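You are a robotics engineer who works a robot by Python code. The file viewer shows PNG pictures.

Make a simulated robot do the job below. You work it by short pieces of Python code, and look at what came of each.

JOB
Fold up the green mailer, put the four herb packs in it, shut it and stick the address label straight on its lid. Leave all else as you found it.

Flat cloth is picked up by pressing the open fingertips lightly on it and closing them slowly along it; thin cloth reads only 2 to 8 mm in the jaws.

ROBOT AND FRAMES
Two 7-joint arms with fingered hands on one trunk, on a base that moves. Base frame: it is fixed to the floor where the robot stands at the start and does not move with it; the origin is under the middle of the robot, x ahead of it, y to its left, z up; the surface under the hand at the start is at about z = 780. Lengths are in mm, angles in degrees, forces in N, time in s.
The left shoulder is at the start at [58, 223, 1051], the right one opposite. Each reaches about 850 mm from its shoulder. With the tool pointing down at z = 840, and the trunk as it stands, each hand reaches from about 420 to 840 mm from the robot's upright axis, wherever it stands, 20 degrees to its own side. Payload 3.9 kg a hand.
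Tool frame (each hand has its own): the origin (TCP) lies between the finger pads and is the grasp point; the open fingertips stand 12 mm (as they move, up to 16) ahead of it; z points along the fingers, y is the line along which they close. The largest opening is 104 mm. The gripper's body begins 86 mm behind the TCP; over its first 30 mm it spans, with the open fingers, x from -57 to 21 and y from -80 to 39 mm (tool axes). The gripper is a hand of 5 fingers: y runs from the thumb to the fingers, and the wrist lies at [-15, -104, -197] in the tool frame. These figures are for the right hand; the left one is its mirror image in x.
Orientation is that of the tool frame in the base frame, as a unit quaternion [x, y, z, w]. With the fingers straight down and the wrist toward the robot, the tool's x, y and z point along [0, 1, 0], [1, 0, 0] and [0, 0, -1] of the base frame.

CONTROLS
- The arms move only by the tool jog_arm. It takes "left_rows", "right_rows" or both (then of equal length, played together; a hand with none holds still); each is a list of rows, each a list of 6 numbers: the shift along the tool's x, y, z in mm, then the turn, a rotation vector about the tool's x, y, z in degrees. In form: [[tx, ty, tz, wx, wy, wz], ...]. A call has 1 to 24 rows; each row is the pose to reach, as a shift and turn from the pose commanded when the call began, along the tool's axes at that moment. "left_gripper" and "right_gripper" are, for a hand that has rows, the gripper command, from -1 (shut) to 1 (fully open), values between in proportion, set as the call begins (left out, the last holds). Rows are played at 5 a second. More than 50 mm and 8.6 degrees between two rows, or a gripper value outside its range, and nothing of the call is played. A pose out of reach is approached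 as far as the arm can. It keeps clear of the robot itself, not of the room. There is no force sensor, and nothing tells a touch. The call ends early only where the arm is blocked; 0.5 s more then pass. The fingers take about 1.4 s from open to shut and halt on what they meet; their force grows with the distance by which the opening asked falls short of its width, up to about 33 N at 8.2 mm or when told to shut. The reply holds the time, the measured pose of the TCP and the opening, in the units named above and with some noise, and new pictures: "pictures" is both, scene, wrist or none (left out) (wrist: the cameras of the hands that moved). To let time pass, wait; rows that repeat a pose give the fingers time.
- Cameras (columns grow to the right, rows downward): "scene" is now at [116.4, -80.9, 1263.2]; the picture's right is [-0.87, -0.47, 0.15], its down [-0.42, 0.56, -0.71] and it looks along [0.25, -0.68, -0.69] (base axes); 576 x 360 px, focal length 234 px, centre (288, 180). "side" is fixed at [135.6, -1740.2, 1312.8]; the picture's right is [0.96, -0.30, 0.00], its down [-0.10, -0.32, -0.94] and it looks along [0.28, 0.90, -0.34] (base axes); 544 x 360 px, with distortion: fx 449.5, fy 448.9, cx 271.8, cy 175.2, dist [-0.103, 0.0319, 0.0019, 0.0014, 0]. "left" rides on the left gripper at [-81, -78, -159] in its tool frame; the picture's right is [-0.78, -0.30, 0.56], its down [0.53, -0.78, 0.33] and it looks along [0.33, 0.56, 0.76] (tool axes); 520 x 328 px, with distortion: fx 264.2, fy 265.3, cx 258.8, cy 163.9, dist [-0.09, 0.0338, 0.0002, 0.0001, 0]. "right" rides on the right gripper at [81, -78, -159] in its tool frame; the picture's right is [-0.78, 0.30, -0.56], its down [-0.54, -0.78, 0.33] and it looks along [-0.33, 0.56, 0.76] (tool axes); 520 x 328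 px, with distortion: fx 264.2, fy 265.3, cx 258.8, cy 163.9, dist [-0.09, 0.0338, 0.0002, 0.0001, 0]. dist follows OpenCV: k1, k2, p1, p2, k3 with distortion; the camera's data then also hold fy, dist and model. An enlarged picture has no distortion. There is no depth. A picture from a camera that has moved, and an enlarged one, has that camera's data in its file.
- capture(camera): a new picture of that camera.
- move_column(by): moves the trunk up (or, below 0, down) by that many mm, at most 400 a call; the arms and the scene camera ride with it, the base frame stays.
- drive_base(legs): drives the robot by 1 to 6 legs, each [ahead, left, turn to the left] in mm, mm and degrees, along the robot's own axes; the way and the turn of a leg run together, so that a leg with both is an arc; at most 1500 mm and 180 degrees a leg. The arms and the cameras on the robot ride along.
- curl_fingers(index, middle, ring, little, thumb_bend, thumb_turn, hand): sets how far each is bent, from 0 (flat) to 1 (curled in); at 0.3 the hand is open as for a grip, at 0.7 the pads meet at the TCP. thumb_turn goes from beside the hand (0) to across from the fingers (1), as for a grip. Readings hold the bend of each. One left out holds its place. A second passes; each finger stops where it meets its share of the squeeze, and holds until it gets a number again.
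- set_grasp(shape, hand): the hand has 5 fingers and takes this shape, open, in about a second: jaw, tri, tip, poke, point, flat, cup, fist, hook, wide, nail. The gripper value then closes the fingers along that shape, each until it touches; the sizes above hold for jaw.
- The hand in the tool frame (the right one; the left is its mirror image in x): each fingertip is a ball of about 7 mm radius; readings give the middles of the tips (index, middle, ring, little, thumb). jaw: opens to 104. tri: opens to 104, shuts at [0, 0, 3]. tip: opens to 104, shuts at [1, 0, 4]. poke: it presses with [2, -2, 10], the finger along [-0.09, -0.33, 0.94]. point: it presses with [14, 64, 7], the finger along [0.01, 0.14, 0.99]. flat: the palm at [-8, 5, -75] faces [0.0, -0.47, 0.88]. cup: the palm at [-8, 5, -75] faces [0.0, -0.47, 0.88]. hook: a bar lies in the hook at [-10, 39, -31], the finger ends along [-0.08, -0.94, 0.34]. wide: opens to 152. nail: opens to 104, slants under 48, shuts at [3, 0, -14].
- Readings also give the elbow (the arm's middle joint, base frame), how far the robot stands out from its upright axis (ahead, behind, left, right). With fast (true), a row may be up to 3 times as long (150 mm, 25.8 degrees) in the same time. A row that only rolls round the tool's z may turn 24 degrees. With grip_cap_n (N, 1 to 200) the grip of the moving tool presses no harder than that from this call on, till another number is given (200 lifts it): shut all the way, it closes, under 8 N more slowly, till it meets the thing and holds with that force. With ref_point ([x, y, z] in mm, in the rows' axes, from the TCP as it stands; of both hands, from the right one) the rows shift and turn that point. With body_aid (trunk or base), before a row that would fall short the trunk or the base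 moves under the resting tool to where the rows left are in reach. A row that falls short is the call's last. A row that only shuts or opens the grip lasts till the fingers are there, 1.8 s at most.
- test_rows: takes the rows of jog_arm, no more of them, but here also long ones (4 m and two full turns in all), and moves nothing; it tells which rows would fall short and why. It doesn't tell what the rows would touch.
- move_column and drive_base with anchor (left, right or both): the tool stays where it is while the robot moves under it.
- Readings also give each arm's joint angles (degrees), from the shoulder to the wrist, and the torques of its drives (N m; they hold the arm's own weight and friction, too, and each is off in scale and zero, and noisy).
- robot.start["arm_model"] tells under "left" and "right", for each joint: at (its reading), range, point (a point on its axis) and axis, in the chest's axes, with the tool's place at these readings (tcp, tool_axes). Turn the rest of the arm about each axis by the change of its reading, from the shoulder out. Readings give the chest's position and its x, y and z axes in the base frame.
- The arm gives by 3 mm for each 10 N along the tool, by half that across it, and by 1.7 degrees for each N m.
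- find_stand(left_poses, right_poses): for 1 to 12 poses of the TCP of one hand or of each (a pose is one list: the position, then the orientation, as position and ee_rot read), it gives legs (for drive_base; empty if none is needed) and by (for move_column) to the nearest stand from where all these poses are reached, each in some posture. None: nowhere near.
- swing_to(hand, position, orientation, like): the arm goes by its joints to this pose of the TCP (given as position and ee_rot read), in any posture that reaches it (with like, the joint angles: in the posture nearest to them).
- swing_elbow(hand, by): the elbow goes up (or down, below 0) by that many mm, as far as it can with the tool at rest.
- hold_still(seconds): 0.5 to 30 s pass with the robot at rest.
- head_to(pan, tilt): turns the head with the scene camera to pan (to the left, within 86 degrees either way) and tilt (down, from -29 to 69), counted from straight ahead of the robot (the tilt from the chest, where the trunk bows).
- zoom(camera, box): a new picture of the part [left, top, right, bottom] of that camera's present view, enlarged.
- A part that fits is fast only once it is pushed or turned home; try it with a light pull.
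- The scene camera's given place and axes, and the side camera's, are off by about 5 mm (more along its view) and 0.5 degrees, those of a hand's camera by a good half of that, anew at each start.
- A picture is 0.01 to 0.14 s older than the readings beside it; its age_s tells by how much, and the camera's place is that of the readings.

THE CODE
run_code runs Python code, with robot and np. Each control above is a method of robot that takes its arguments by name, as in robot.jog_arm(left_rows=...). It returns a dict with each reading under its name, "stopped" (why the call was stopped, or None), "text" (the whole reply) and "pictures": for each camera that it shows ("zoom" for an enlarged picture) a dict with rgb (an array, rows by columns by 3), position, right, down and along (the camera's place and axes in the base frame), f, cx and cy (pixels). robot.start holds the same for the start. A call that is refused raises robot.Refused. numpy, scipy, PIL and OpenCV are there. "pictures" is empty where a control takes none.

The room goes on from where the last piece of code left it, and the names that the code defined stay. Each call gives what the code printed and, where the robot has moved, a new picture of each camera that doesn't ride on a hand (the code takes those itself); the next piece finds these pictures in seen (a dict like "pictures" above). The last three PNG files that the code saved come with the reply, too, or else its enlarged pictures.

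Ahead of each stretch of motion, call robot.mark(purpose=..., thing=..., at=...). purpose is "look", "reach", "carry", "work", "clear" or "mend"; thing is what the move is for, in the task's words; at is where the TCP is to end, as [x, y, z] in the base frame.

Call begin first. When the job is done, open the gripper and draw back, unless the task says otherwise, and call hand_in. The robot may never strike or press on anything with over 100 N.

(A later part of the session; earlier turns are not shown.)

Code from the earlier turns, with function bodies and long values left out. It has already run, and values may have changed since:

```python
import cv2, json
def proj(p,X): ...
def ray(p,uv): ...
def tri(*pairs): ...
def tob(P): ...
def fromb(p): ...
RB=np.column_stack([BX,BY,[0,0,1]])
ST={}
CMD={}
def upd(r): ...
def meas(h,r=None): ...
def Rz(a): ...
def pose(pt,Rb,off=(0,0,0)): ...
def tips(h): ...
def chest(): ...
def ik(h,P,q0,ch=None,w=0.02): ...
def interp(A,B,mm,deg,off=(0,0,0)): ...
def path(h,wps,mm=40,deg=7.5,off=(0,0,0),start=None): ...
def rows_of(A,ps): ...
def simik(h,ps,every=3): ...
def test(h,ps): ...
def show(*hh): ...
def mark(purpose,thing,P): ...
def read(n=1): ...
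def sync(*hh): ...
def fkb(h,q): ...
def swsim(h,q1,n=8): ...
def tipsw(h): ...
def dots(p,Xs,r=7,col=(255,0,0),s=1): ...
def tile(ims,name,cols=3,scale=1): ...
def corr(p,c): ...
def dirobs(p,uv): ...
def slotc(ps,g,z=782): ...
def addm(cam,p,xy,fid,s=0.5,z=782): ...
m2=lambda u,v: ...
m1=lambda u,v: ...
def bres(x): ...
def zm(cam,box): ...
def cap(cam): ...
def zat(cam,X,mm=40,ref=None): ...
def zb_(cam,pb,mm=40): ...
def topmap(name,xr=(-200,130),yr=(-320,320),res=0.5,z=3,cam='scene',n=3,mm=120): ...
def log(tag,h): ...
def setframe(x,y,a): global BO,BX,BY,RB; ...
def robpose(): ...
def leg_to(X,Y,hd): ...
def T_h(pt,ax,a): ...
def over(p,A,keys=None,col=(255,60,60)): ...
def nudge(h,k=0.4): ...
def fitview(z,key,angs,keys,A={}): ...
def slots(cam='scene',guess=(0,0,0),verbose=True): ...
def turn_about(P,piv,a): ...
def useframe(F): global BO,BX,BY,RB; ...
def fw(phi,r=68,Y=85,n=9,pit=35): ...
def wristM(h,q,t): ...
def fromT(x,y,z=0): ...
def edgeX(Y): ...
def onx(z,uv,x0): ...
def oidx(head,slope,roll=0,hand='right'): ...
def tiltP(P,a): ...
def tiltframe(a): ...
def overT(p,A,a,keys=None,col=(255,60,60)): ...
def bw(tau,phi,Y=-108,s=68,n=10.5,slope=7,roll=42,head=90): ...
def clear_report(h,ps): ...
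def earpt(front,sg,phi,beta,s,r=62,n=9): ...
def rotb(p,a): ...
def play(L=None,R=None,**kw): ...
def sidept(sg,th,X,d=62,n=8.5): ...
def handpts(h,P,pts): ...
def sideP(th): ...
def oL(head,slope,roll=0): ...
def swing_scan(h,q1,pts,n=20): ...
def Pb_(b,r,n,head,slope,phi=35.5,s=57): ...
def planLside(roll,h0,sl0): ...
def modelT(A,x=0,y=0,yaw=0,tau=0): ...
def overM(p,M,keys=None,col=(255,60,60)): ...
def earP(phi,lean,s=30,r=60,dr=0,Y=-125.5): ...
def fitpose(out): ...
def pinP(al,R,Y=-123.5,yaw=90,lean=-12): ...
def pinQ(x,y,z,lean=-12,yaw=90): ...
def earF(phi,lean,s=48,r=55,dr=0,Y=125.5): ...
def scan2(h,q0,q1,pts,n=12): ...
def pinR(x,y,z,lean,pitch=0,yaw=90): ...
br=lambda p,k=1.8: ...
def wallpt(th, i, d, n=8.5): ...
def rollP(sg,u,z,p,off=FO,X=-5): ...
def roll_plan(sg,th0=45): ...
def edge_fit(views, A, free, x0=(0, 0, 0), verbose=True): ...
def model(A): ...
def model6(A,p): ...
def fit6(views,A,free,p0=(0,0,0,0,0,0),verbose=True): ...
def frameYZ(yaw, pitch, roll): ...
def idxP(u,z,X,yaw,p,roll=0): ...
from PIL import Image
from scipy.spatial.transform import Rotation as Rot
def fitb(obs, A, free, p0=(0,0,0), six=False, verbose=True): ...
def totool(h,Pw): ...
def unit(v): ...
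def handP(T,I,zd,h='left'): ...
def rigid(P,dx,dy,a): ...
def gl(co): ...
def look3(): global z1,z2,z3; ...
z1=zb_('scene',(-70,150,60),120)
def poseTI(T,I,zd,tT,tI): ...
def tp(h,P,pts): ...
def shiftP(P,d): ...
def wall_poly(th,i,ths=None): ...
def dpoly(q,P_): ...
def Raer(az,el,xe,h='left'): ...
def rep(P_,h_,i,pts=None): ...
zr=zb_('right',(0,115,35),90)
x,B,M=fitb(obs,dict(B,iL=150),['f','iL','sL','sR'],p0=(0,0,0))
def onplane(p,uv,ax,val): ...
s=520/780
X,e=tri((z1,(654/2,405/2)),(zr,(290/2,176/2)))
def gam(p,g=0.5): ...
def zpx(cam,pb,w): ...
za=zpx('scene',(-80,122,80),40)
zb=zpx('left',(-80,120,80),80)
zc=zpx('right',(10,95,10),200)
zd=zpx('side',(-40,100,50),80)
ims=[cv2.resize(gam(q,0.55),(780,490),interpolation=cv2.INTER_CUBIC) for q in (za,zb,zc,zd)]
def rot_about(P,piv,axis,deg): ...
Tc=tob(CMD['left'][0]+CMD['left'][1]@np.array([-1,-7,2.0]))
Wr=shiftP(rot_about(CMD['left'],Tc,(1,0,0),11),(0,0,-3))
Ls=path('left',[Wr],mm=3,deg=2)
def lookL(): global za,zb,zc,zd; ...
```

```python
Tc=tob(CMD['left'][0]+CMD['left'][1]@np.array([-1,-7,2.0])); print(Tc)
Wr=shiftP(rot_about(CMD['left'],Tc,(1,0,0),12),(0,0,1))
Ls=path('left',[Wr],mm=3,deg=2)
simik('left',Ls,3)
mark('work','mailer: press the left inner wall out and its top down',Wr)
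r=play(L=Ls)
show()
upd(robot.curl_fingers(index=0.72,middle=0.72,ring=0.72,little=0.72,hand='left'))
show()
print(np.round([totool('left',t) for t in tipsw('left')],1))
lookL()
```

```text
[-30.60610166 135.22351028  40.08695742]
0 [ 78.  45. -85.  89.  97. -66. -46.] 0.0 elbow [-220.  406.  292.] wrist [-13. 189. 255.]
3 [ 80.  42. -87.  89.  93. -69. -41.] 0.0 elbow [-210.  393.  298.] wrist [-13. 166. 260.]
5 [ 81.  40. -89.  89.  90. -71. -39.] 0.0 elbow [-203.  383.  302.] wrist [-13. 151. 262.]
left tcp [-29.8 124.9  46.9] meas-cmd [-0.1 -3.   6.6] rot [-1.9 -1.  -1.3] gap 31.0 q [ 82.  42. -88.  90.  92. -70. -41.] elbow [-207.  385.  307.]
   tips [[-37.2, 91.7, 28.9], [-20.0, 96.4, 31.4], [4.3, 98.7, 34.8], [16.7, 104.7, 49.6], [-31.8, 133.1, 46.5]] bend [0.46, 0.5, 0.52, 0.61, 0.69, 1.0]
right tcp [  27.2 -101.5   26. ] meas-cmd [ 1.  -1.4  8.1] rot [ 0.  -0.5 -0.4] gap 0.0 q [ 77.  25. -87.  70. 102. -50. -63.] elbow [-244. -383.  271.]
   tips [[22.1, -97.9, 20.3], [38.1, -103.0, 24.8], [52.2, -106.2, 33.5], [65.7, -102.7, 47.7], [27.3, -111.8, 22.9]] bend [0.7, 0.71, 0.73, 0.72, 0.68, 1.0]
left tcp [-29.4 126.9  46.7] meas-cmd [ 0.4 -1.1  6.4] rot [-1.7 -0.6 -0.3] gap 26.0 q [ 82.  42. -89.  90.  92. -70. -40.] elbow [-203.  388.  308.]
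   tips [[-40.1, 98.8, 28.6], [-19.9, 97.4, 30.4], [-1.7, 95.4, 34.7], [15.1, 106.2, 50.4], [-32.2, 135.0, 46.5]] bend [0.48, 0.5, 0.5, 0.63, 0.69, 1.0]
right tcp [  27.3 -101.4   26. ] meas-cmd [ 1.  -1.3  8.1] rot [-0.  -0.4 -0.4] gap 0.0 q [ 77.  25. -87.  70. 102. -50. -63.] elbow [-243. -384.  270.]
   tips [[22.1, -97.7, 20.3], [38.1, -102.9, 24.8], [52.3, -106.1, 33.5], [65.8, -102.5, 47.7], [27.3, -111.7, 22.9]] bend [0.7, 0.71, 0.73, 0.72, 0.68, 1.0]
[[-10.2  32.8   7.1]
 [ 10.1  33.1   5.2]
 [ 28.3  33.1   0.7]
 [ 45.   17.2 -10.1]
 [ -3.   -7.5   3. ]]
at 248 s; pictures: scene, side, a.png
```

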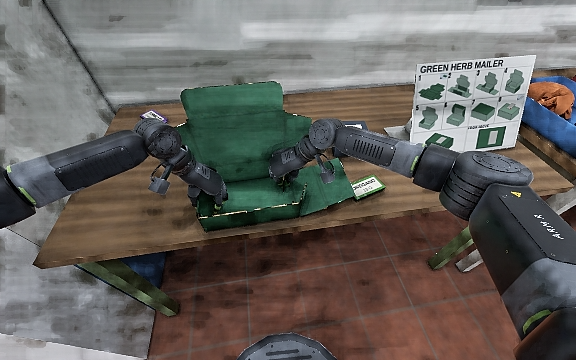

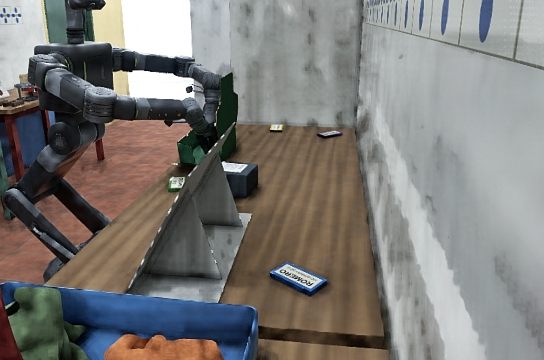

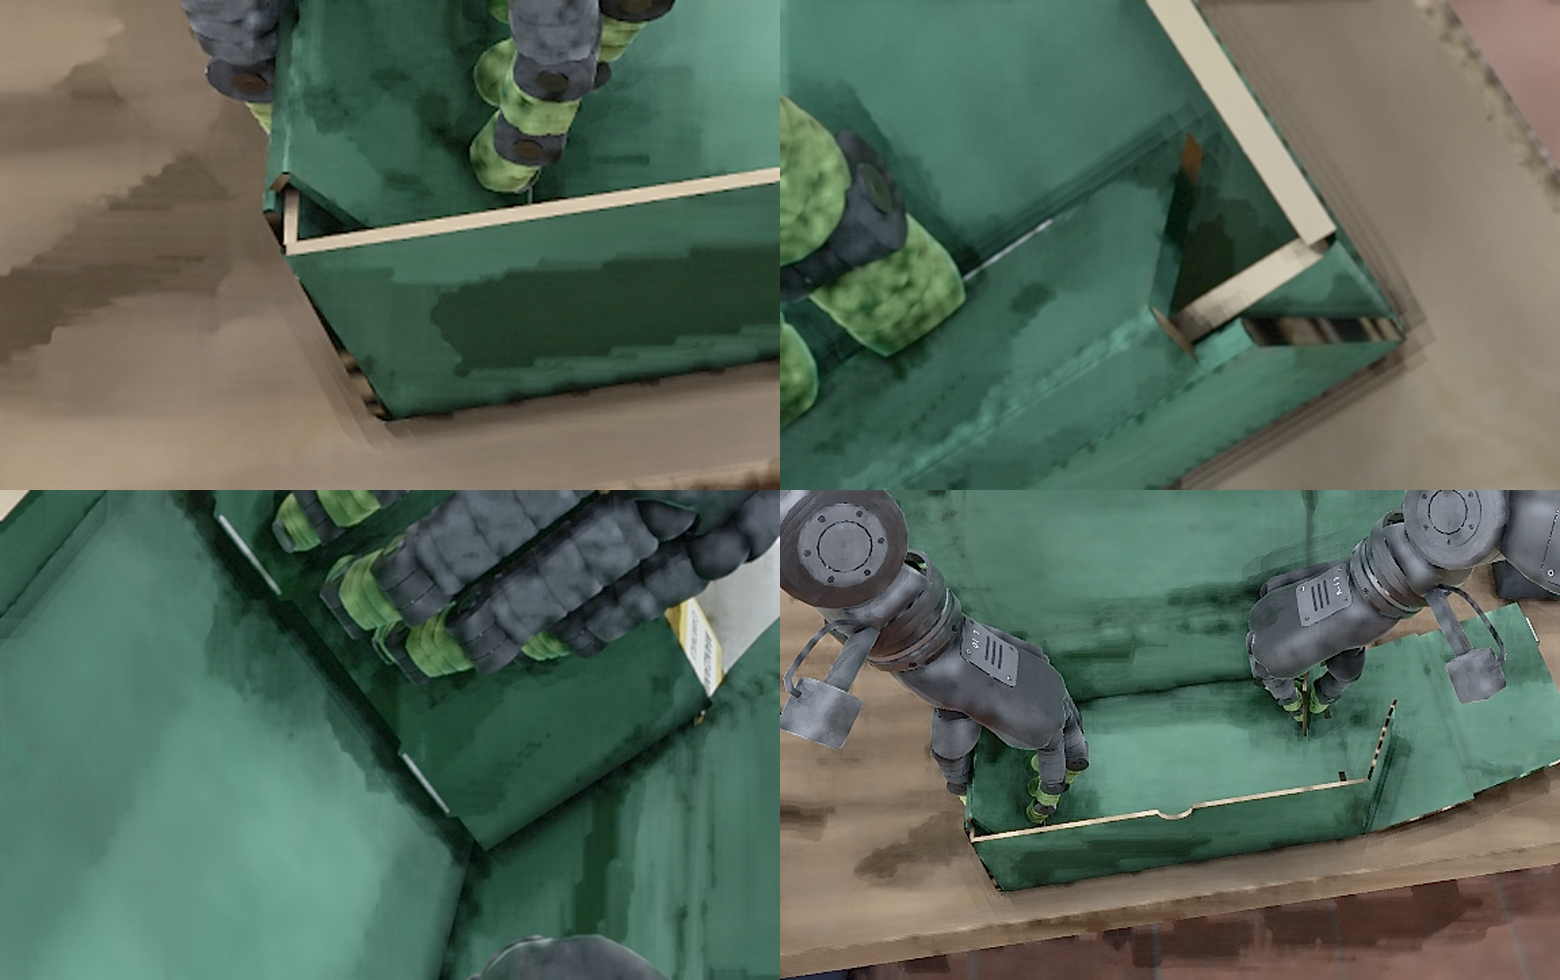

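```python
Rc=CMD['right']
R1=shiftP(Rc,(0,0,7)); R2=shiftP(Rc,(-3,-8,50)); 
R3=pinR(-5,-128,100,-12,0,80); R4=pinR(-46,-149,102,-12,0,62)
Rs=[R1,R1]+path('right',[R2,R3,R4],mm=25,deg=7,start=R1)
print(len(Rs)); simik('right',Rs,3)
mark('reach','mailer: right front ear, to pull the front wall upright',R4)
r=play(R=Rs,rg=-0.2)
show(); lookL()
z2=zb_('scene',(-20,-130,50),110)
Image.fromarray(br(z2,1.5)['rgb']).resize((1152,720),Image.LANCZOS).save('b.png')
zr=cap('right'); Image.fromarray(gam(zr,0.6)).resize((1040,656),Image.LANCZOS).save('c.png')
```

```text
9
0 [ 77.  25. -87.  70. 103. -50. -63.] 0.0 elbow [-245. -380.  272.] wrist [  -4. -204.  221.]
3 [ 81.  28. -86.  75. 103. -53. -60.] 0.0 elbow [-246. -395.  294.] wrist [  -7. -212.  264.]
6 [ 85.  39. -89.  95.  90. -48. -30.] 0.0 elbow [-280. -449.  322.] wrist [ -74. -228.  300.]
8 [ 85.  44. -90. 107.  74. -48.  -6.] 0.0 elbow [-301. -470.  325.] wrist [-119. -229.  301.]
left tcp [-29.1 127.   46.6] meas-cmd [ 0.6 -1.   6.3] rot [-1.6 -0.6 -0.2] gap 25.9 q [ 82.  42. -89.  90.  91. -70. -40.] elbow [-206.  387.  306.]
   tips [[-40.9, 99.3, 28.8], [-19.2, 99.1, 31.3], [-1.4, 95.6, 34.5], [15.5, 106.4, 50.2], [-31.9, 135.1, 46.4]] bend [0.48, 0.5, 0.5, 0.63, 0.69, 1.0]
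right tcp [ -48.  -147.7  104.2] meas-cmd [-1.4  1.  -1.2] rot [-0.2 -0.2  0.1] gap 42.7 q [ 87.  44. -92. 107.  74. -47.  -5.] elbow [-296. -469.  329.]
   tips [[-40.0, -120.4, 99.1], [-25.7, -129.4, 102.2], [-10.4, -135.7, 110.2], [0.4, -139.9, 125.9], [-60.7, -173.4, 101.0]] bend [0.54, 0.54, 0.54, 0.54, 0.52, 1.0]
at 251 s; pictures: scene, side, a.png, b.png, c.png
```

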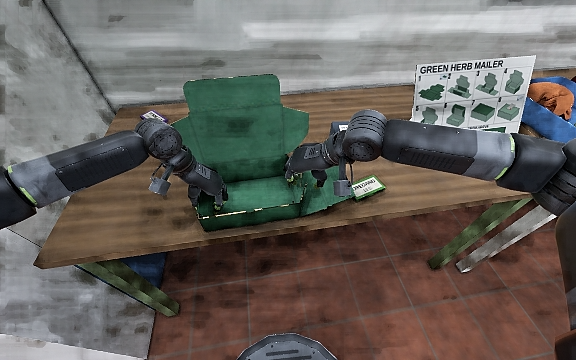

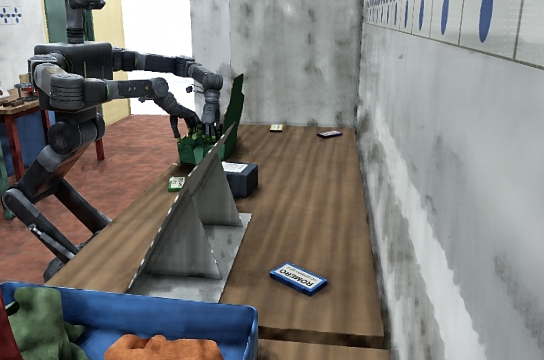

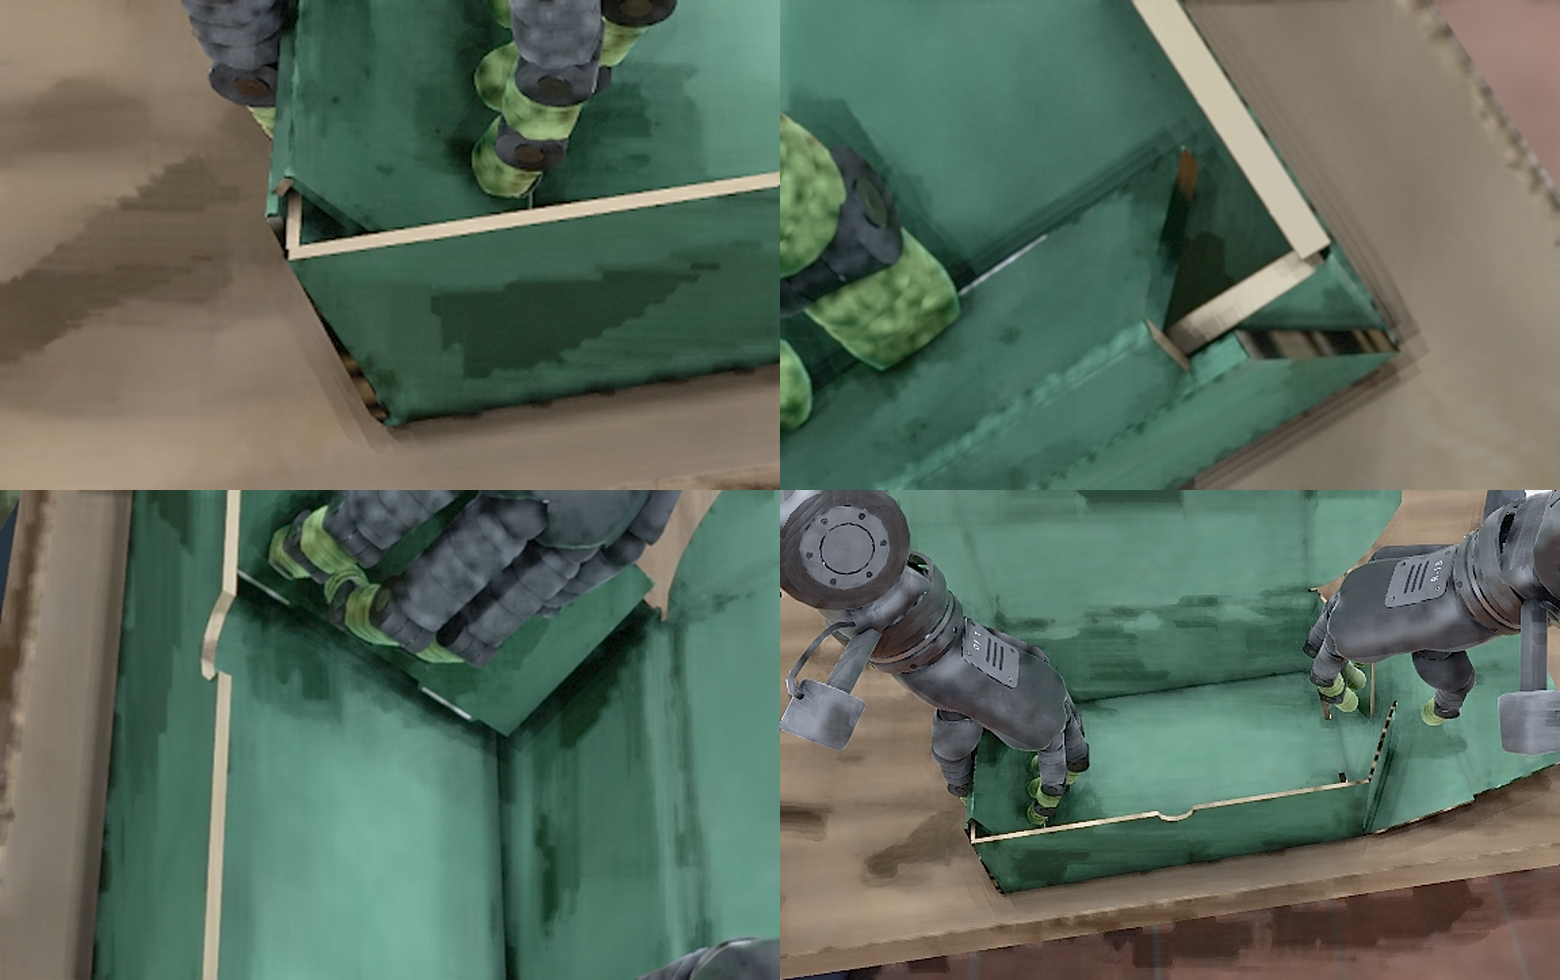

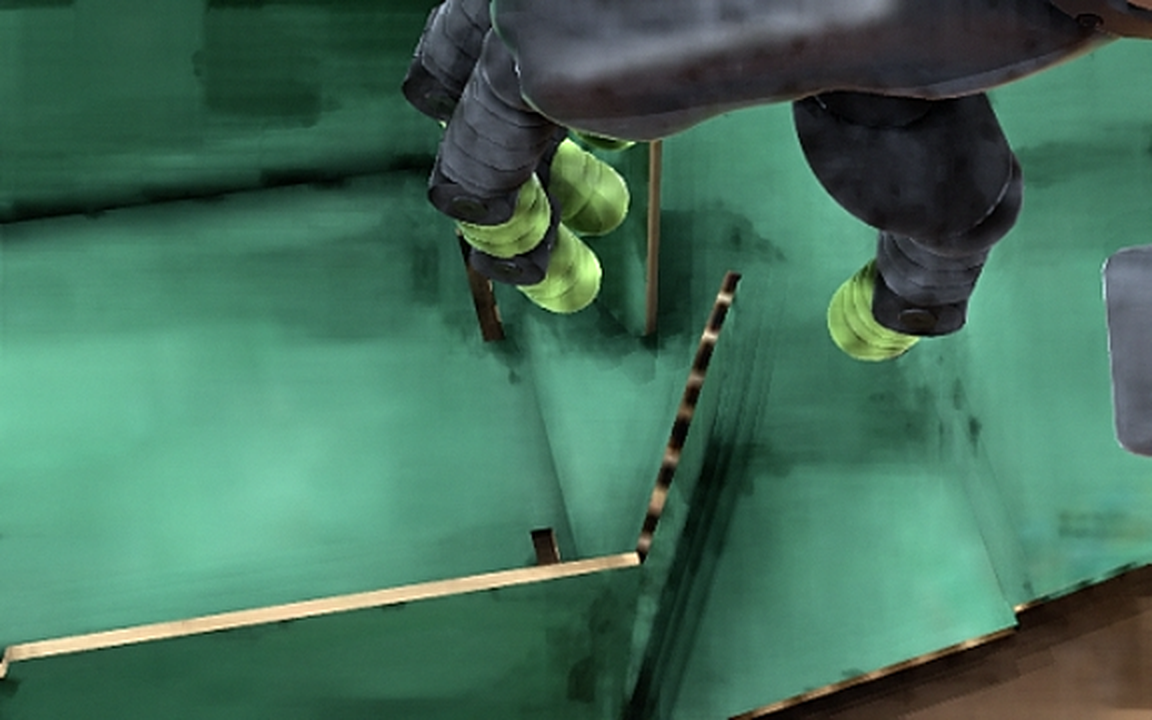

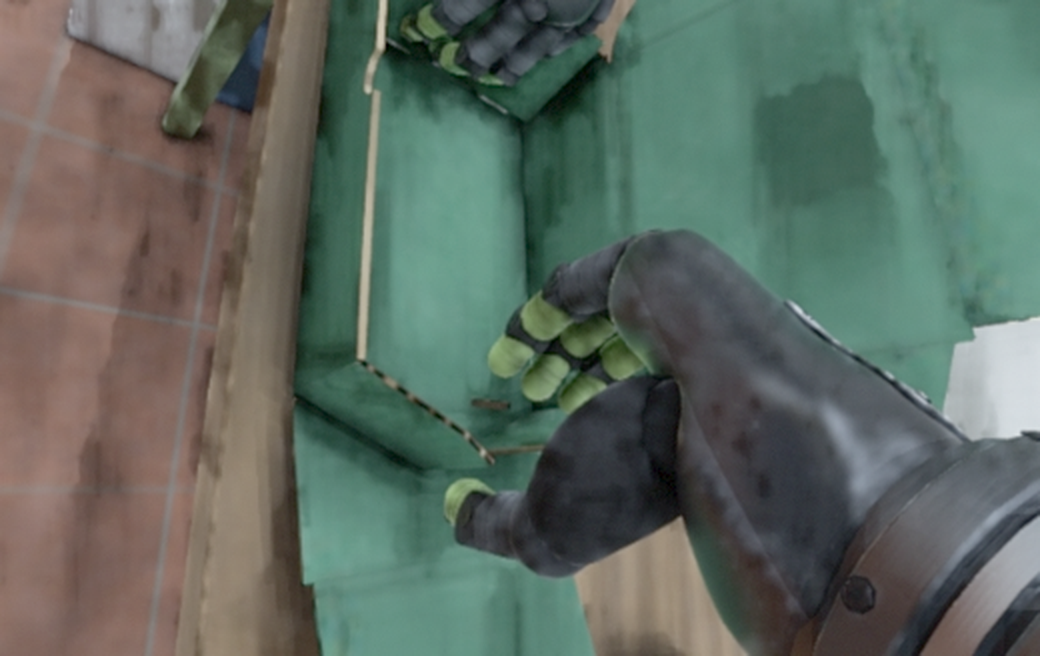

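```python
z2=zb_('scene',(-10,-140,60),130); zr=zpx('right',(-20,-140,60),260); zd=zpx('side',(0,-130,60),90)
Image.fromarray(gam(z2,0.7)).resize((1152,720),Image.LANCZOS).save('a.png')
Image.fromarray(gam(zr,0.7)).resize((1040,656),Image.LANCZOS).save('b.png')
Image.fromarray(gam(zd,0.7)).resize((1088,720),Image.LANCZOS).save('c.png')
```

```text
at 251 s; pictures: a.png, b.png, c.png
```

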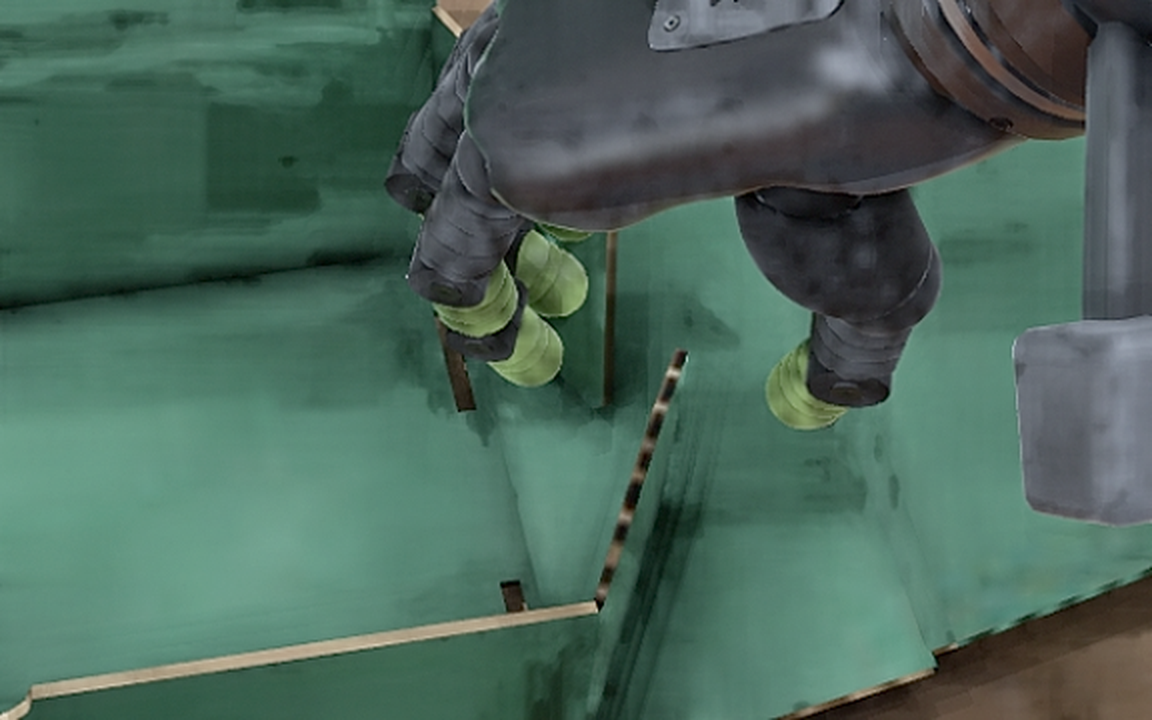

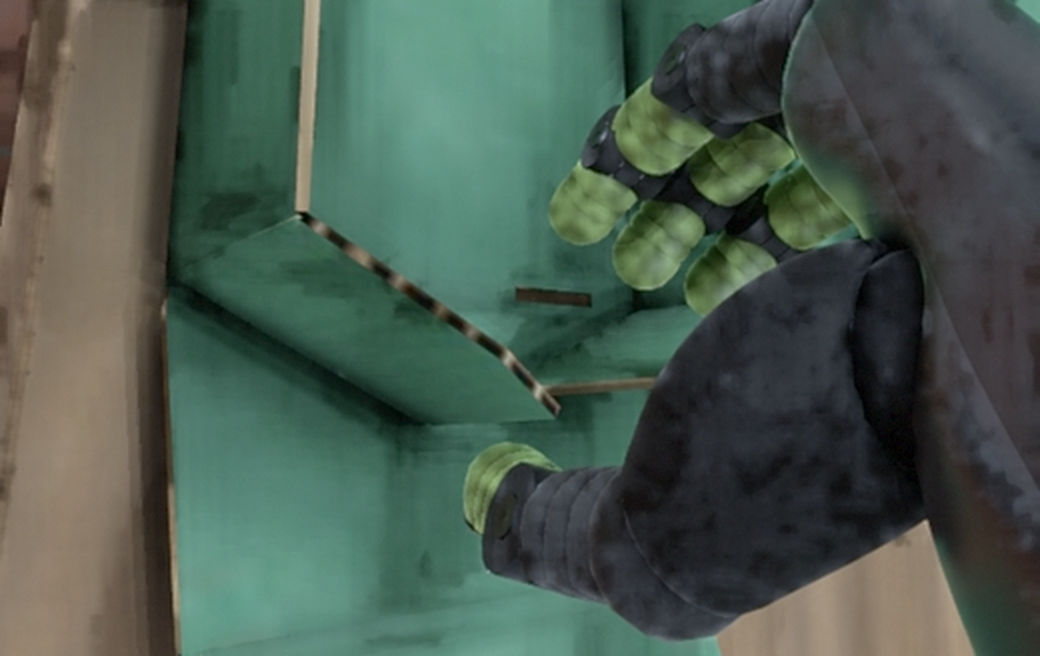

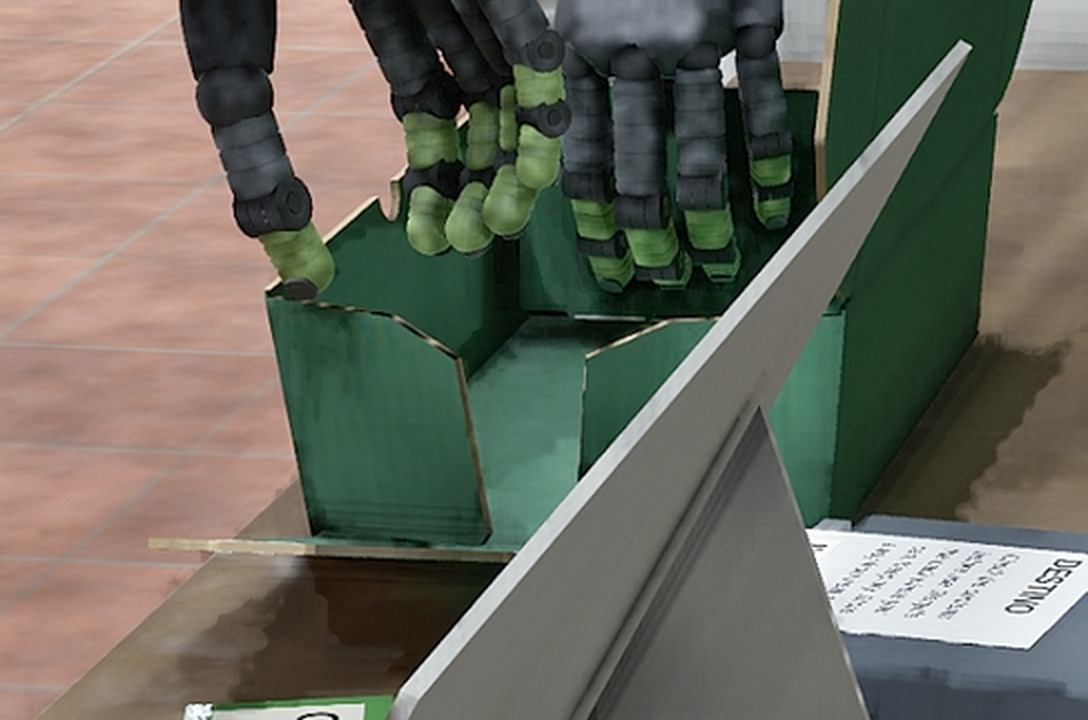

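```python
obs=[(z2,'slot',8,(467,410)),(z2,'slot',9,(510,581)),(z2,'f',1,(597,607)),(z2,'sR',3,(935,670)),(z2,'efR',3,(682,351)),(z2,'b',1,(437,8)),(z2,'ebR',1,(609,404)),
     (zr,'f',1,(302,212)),(zr,'efR',3,(558,412)),(zr,'efR',4,(507,354)),(zr,'slot',8,(516,294)),(zr,'slot',6,(591,301)),(zr,'sR',0,(164,305))]
x,B,M=fitb(obs,dict(B,b=83,efR=62,ebR=72),['f','b','sR','efR','ebR'],p0=(0,0,0))
print(np.round(M['efR'],1)); print(np.round(M['ebR'],1))
for nm,a,b in [('ef end',(682,351),(460,358)),('f corner',(597,607),(270,294))]:
    X,e=tri((z2,np.array(a)/2),(zd,np.array(b)/2)); print(nm,np.round(tob(X),1),e)
X,e=tri((z2,np.array((682,351))/2),(zr,np.array((558,412))/2)); print(np.round(tob(X),1),e)
for uv in [(587,356),(668,321),(712,319),(460,358),(395,317),(270,296)]: print(uv,onplane(zd,np.array(uv)/2,1,-148))
```

```text
pose [-0.3 -1.  -0. ] {'f': np.float64(83.0), 'b': np.float64(85.6), 'sR': np.float64(16.3), 'efR': np.float64(63.3), 'ebR': np.float64(66.1)}
res [[0.2, -0.5], [0.5, 0.1], [1.3, -0.6], [0.6, -0.2], [-0.0, 0.2], [0.1, -0.1], [0.0, 0.1], [0.3, 0.6], [-0.4, -0.4], [-1.3, -0.1], [0.6, -0.3], [0.6, -0.3], [-0.1, -4.8]]
[[ -82.3 -126.5    5. ]
 [ -18.  -159.1   12.8]
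 [ -14.9 -160.9   17.2]
 [ -21.6 -160.9   71.8]
 [ -45.2 -149.6   81. ]
 [ -91.3 -126.5   79.4]]
[[  81.4 -126.5    5. ]
 [  15.3 -155.9   10. ]
 [  12.  -157.5   14.3]
 [  16.2 -157.5   69.2]
 [  39.9 -147.4   79.4]
 [  87.2 -126.5   79.8]]
ef end [ -19.6 -161.    70.9] [1.0, 1.0]
f corner [ -89.3 -125.5   79.1] [0.9, 0.9]
[ -20.8 -161.3   71.4] [0.3, 0.3]
(587, 356) [  17.3 -148.    69.5]
(668, 321) [  43.  -148.    81.4]
(712, 319) [  56.7 -148.    82.5]
(460, 358) [ -22.5 -148.    67.6]
(395, 317) [ -42.1 -148.    80. ]
(270, 296) [ -81.  -148.    85.5]
at 251 s; pictures: none, as the robot has not moved
```

```python
setframe(*x[:3])
PAL=np.array([-40,-10,-82.0])   # ulnar part of the right palm
def palmP(x,y,z,az=88,e=21,xe=7): return pose((x,y,z),Raer(az,e,xe),PAL)
Pa=palmP(-84,0,140,80,18,4); Pb=palmP(-80,123,108); Pc=palmP(-80,123,80)
fl=[(-61,80,-40),(-58,0,-70),(-11,108,-22),(49,20,-60),(0,-28,-85),(81,-78,-159),(-15,-104,-197)]
for P_ in (Pa,Pb,Pc): print(tp('right',P_,fl))
Rs=path('right',[Pa,Pb,Pc],mm=35,deg=7); print(len(Rs)); simik('right',Rs,3)
print('L',tp('left',meas('left'),[(-24,20,-68),(-24,-30,-100),(-81,-78,-159),(15,-104,-197),(0,-36,-50)]))
```

```text
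[[-49.0, 94.0, 127.0], [-65.0, 10.0, 130.0], [-94.0, 134.0, 122.0], [-167.0, 48.0, 135.0], [-126.0, -12.0, 140.0], [-213.0, -70.0, 200.0], [-122.0, -121.0, 222.0]]
[[-61.0, 222.0, 99.0], [-63.0, 137.0, 98.0], [-112.0, 254.0, 98.0], [-170.0, 158.0, 109.0], [-120.0, 105.0, 109.0], [-193.0, 30.0, 170.0], [-94.0, -6.0, 184.0]]
[[-61.0, 222.0, 71.0], [-63.0, 137.0, 70.0], [-112.0, 254.0, 70.0], [-170.0, 158.0, 81.0], [-120.0, 105.0, 81.0], [-193.0, 30.0, 142.0], [-94.0, -6.0, 156.0]]
11
0 [ 85.  42. -91. 107.  77. -44.  -7.] 0.0 elbow [-293. -460.  322.] wrist [-121. -213.  291.]
3 [ 78.  34. -89. 104.  87. -37. -16.] 0.0 elbow [-270. -425.  285.] wrist [-123. -162.  253.]
6 [ 70.  22. -87.  95.  97. -35. -30.] 0.0 elbow [-250. -363.  240.] wrist [-115.  -93.  213.]
9 [ 66.   6. -84.  78. 104. -40. -42.] 0.0 elbow [-235. -274.  211.] wrist [-94.  -7. 184.]
10 [ 63.   5. -84.  75. 104. -39. -47.] 0.0 elbow [-243. -268.  195.] wrist [-94.  -7. 156.]
L [[-54.0, 86.0, 103.0], [-53.0, 122.0, 151.0], [-110.0, 147.0, 222.0], [-14.0, 156.0, 268.0], [-29.0, 144.0, 106.0]]
at 251 s; pictures: none, as the robot has not moved
```

```python
mark('reach','mailer: top of the left wall, to press it down',Pb)
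upd(robot.set_grasp(shape='flat',hand='right'))
print(np.round([totool('right',t) for t in tipsw('right')],1))
Tc=tob(CMD['left'][0]+CMD['left'][1]@np.array([-1,-7,2.0]))
Wr=shiftP(rot_about(CMD['left'],Tc,(1,0,0),-14),(0,0,6))
Pb=palmP(-82,123,116)
Rs=path('right',[Pa,Pb],mm=30,deg=7)
Ls=path('left',[Wr],mm=3,deg=2.5)
print(len(Rs),len(Ls))
r=play(L=Ls,R=Rs,grip_cap_n=8)
show(); lookL()
print(np.round([totool('right',t) for t in tipsw('right')],1))
zd=zpx('side',(-50,100,90),90); Image.fromarray(gam(zd,0.7)).resize((1088,720),Image.LANCZOS).save('c.png')
```

```text
[[ 11.4  92.2 -21.2]
 [-11.4 103.6 -15.1]
 [-31.8  90.4 -17.1]
 [-54.5  71.3 -31.7]
 [ 45.6  53.3 -45.2]]
12 6
left tcp [-30.5 128.8  47.3] meas-cmd [-1.  -0.2 -0.8] rot [ 0.   0.1 -0.1] gap 25.9 q [ 77.  48. -83.  90. 100. -64. -48.] elbow [-227.  415.  292.]
   tips [[-42.0, 97.1, 35.4], [-20.3, 100.1, 36.2], [-2.9, 95.6, 41.9], [15.3, 110.5, 55.1], [-34.6, 136.4, 46.3]] bend [0.48, 0.51, 0.5, 0.62, 0.69, 1.0]
right tcp [-129.8  161.2   49.9] meas-cmd [ 1.3 -0.2  1.3] rot [-0.1  0.1 -0.2] gap 96.1 q [ 68.   7. -86.  80. 104. -38. -39.] elbow [-231. -280.  220.]
   tips [[-135.0, 241.8, 109.5], [-113.1, 253.3, 103.9], [-90.8, 243.5, 102.7], [-67.5, 219.6, 103.5], [-162.4, 197.4, 118.5]] bend [0.0, 0.0, 0.0, 0.0, 0.7, 0.0]
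[[ 11.9  96.3 -25.7]
 [-10.7 105.9 -18.9]
 [-32.9  97.1 -24. ]
 [-55.7  75.9 -36. ]
 [ 40.5  57.1 -46.7]]
at 255 s; pictures: scene, side, a.png, c.png
```

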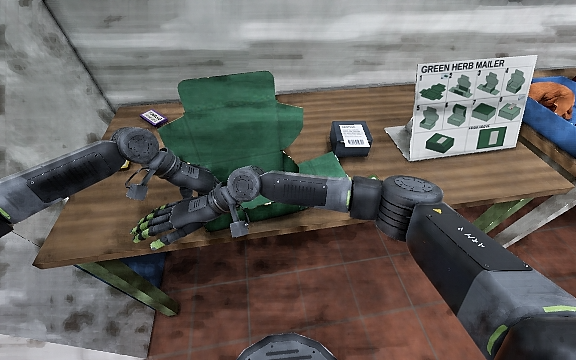

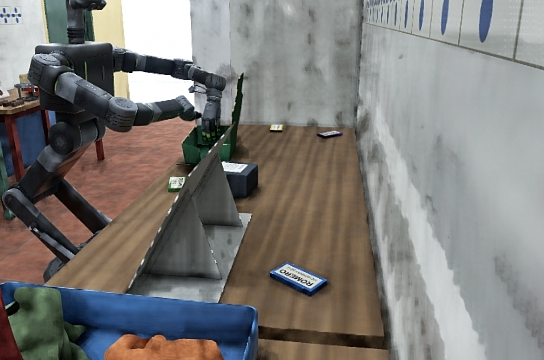

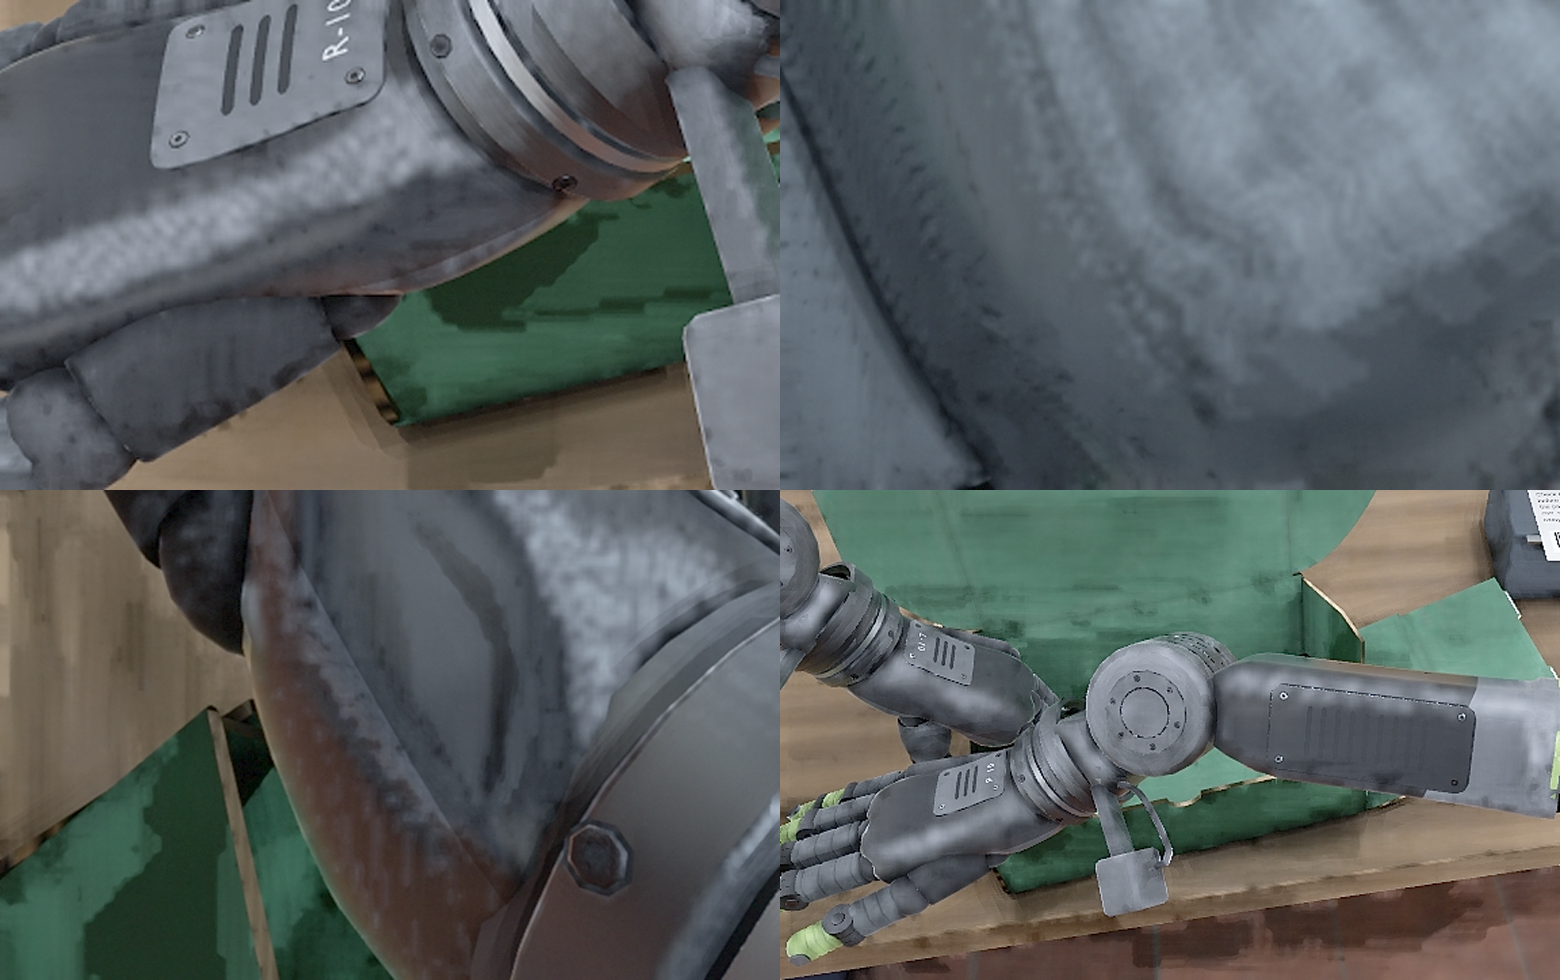

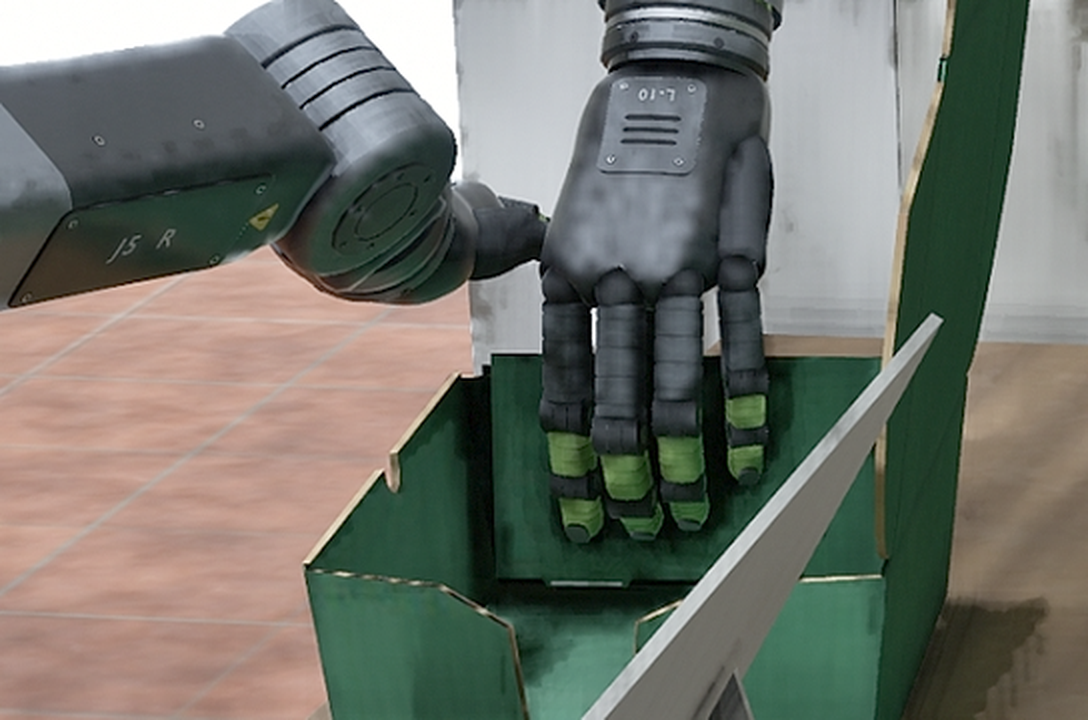

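```python
mark('work','mailer: press the top of the left wall down',palmP(-82,123,84))
upd(robot.curl_fingers(index=0.42,middle=0.43,ring=0.43,little=0.48,hand='left'))
show()
Pc=palmP(-82,123,85)
Rs=path('right',[palmP(-82,123,95)],mm=11)+path('right',[Pc],mm=3.5,start=palmP(-82,123,95))
r=play(R=Rs)
show()
def sideL(w=70,pt=(-30,110,60)):
    global zd,zr
    zd=zpx('side',pt,w); Image.fromarray(gam(zd,0.6)).resize((1088,720),Image.LANCZOS).save('c.png')
    zr=zpx('right',(-85,122,78),90); Image.fromarray(gam(zr,0.6)).resize((1040,656),Image.LANCZOS).save('b.png')
sideL()
print(ST['right_joint torques'])
```

```text
left tcp [-30.7 129.2  47.5] meas-cmd [-1.2  0.2 -0.6] rot [0.  0.1 0. ] gap 37.3 q [ 77.  48. -83.  90. 100. -64. -48.] elbow [-227.  417.  292.]
   tips [[-43.1, 87.6, 34.4], [-19.8, 89.2, 35.1], [-5.1, 87.1, 40.7], [14.8, 95.3, 52.4], [-34.5, 136.8, 45.7]] bend [0.39, 0.43, 0.43, 0.51, 0.7, 1.0]
right tcp [-129.9  161.5   49.9] meas-cmd [1.1 0.1 1.3] rot [-0.1  0.1 -0.2] gap 96.1 q [ 68.   7. -86.  80. 104. -38. -39.] elbow [-230. -282.  219.]
   tips [[-135.2, 242.0, 109.5], [-113.2, 253.6, 103.9], [-90.9, 243.7, 102.7], [-67.6, 219.8, 103.5], [-162.5, 197.7, 118.5]] bend [0.0, 0.0, 0.0, 0.0, 0.7, 0.0]
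left tcp [-30.6 129.   47.5] meas-cmd [-1.1 -0.  -0.6] rot [ 0.   0.1 -0.1] gap 39.7 q [ 77.  48. -83.  90. 100. -64. -48.] elbow [-227.  417.  292.]
   tips [[-43.1, 84.6, 35.2], [-20.5, 90.6, 35.7], [-5.1, 86.9, 40.7], [17.0, 92.1, 52.1], [-34.4, 136.6, 45.7]] bend [0.39, 0.43, 0.43, 0.48, 0.7, 1.0]
right tcp [-131.4  162.6   18.2] meas-cmd [-0.3  1.2  0.6] rot [ 0.1  0.1 -0.2] gap 96.1 q [ 64.   6. -86.  77. 104. -38. -44.] elbow [-242. -274.  202.]
   tips [[-136.6, 242.9, 78.2], [-114.6, 254.5, 72.5], [-92.3, 244.6, 71.3], [-69.0, 220.7, 71.9], [-163.9, 198.5, 87.0]] bend [0.0, 0.0, 0.0, 0.0, 0.7, 0.0]
[14.82, -2.29, 6.04, 3.45, 0.21, 0.66, 0.12]
at 258 s; pictures: scene, side, c.png, b.png
```

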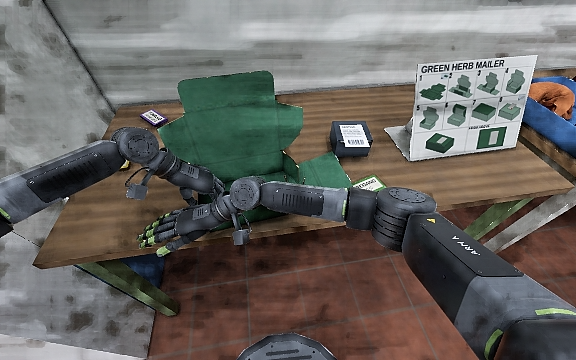

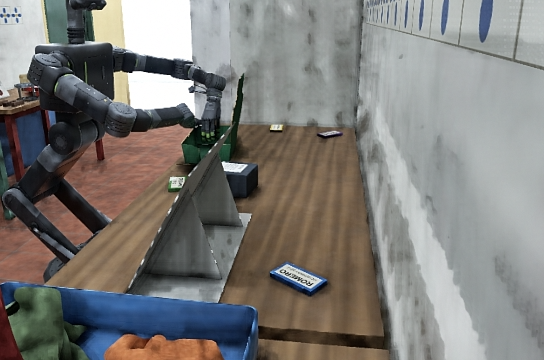

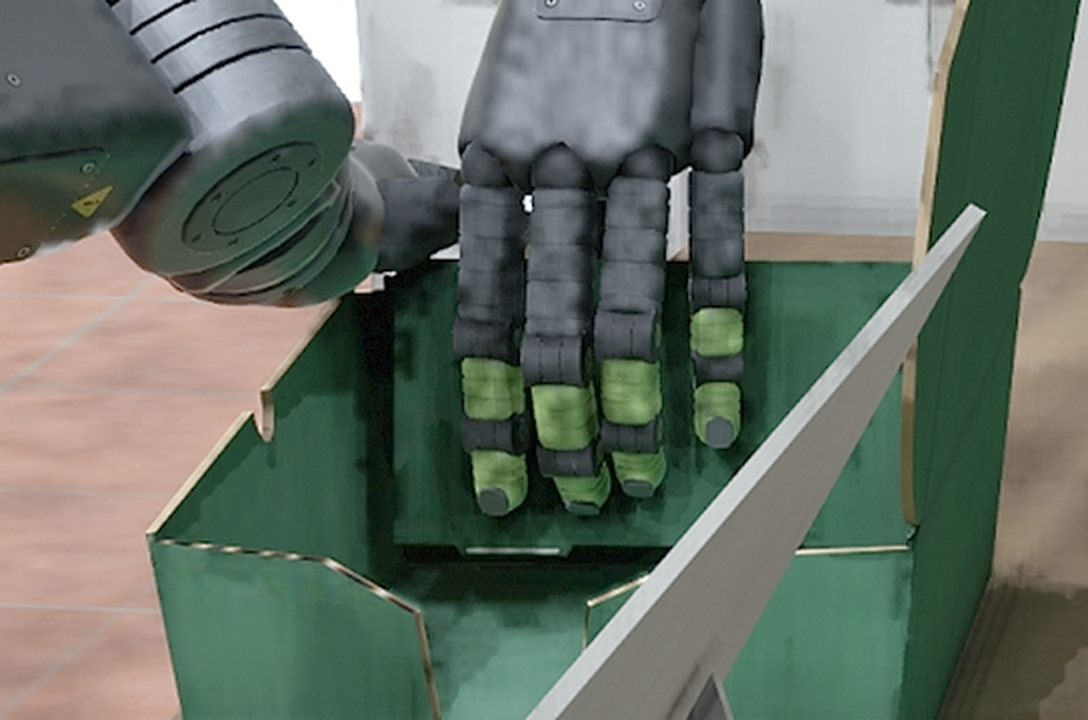

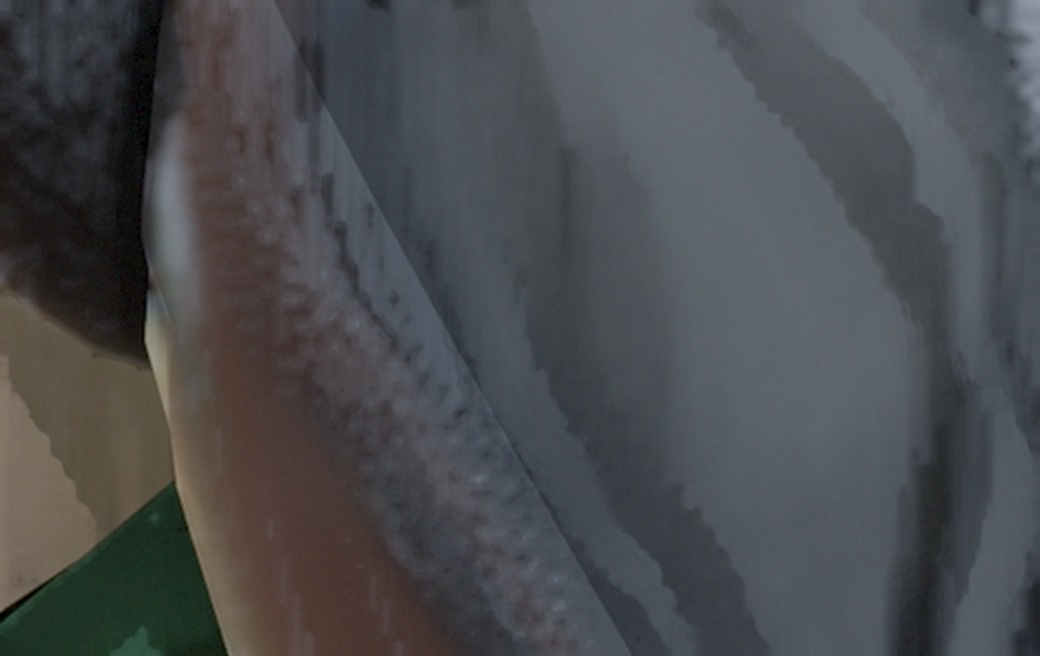

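```python
def ridge():
    a=zd['rgb'].astype(float)[:,385:435].mean(1); g=a[:,1]-a[:,0]
    i=np.arange(110,160); s=g[i]; k=np.argmax(np.diff(s)); return i[k]+0.5
print('ridge',ridge())
r=play(R=path('right',[palmP(-82,123,76)],mm=3))
show(); sideL(); print('ridge',ridge(),ST['right_joint torques'])
```

```text
ridge 129.5
left tcp [-30.9 128.9  47.5] meas-cmd [-1.4 -0.  -0.6] rot [ 0.   0.1 -0.1] gap 40.1 q [ 76.  47. -83.  90. 100. -64. -49.] elbow [-226.  413.  292.]
   tips [[-43.5, 84.6, 35.2], [-20.8, 90.6, 35.7], [-5.4, 86.9, 40.7], [16.7, 92.1, 52.1], [-34.7, 136.6, 45.7]] bend [0.38, 0.43, 0.43, 0.48, 0.7, 1.0]
right tcp [-129.3  160.8   15.6] meas-cmd [ 1.7 -0.5  7. ] rot [-0.4 -1.4 -0.3] gap 96.1 q [ 64.   6. -86.  77. 103. -37. -44.] elbow [-242. -274.  202.]
   tips [[-136.0, 241.7, 74.6], [-113.8, 253.3, 69.5], [-91.5, 243.4, 69.0], [-68.3, 219.4, 70.4], [-163.6, 197.5, 83.2]] bend [0.0, 0.0, 0.0, 0.0, 0.7, 0.0]
ridge 129.5 [10.46, 0.39, 1.81, 1.17, -0.22, -0.33, 0.38]
at 259 s; pictures: scene, side, c.png, b.png
```

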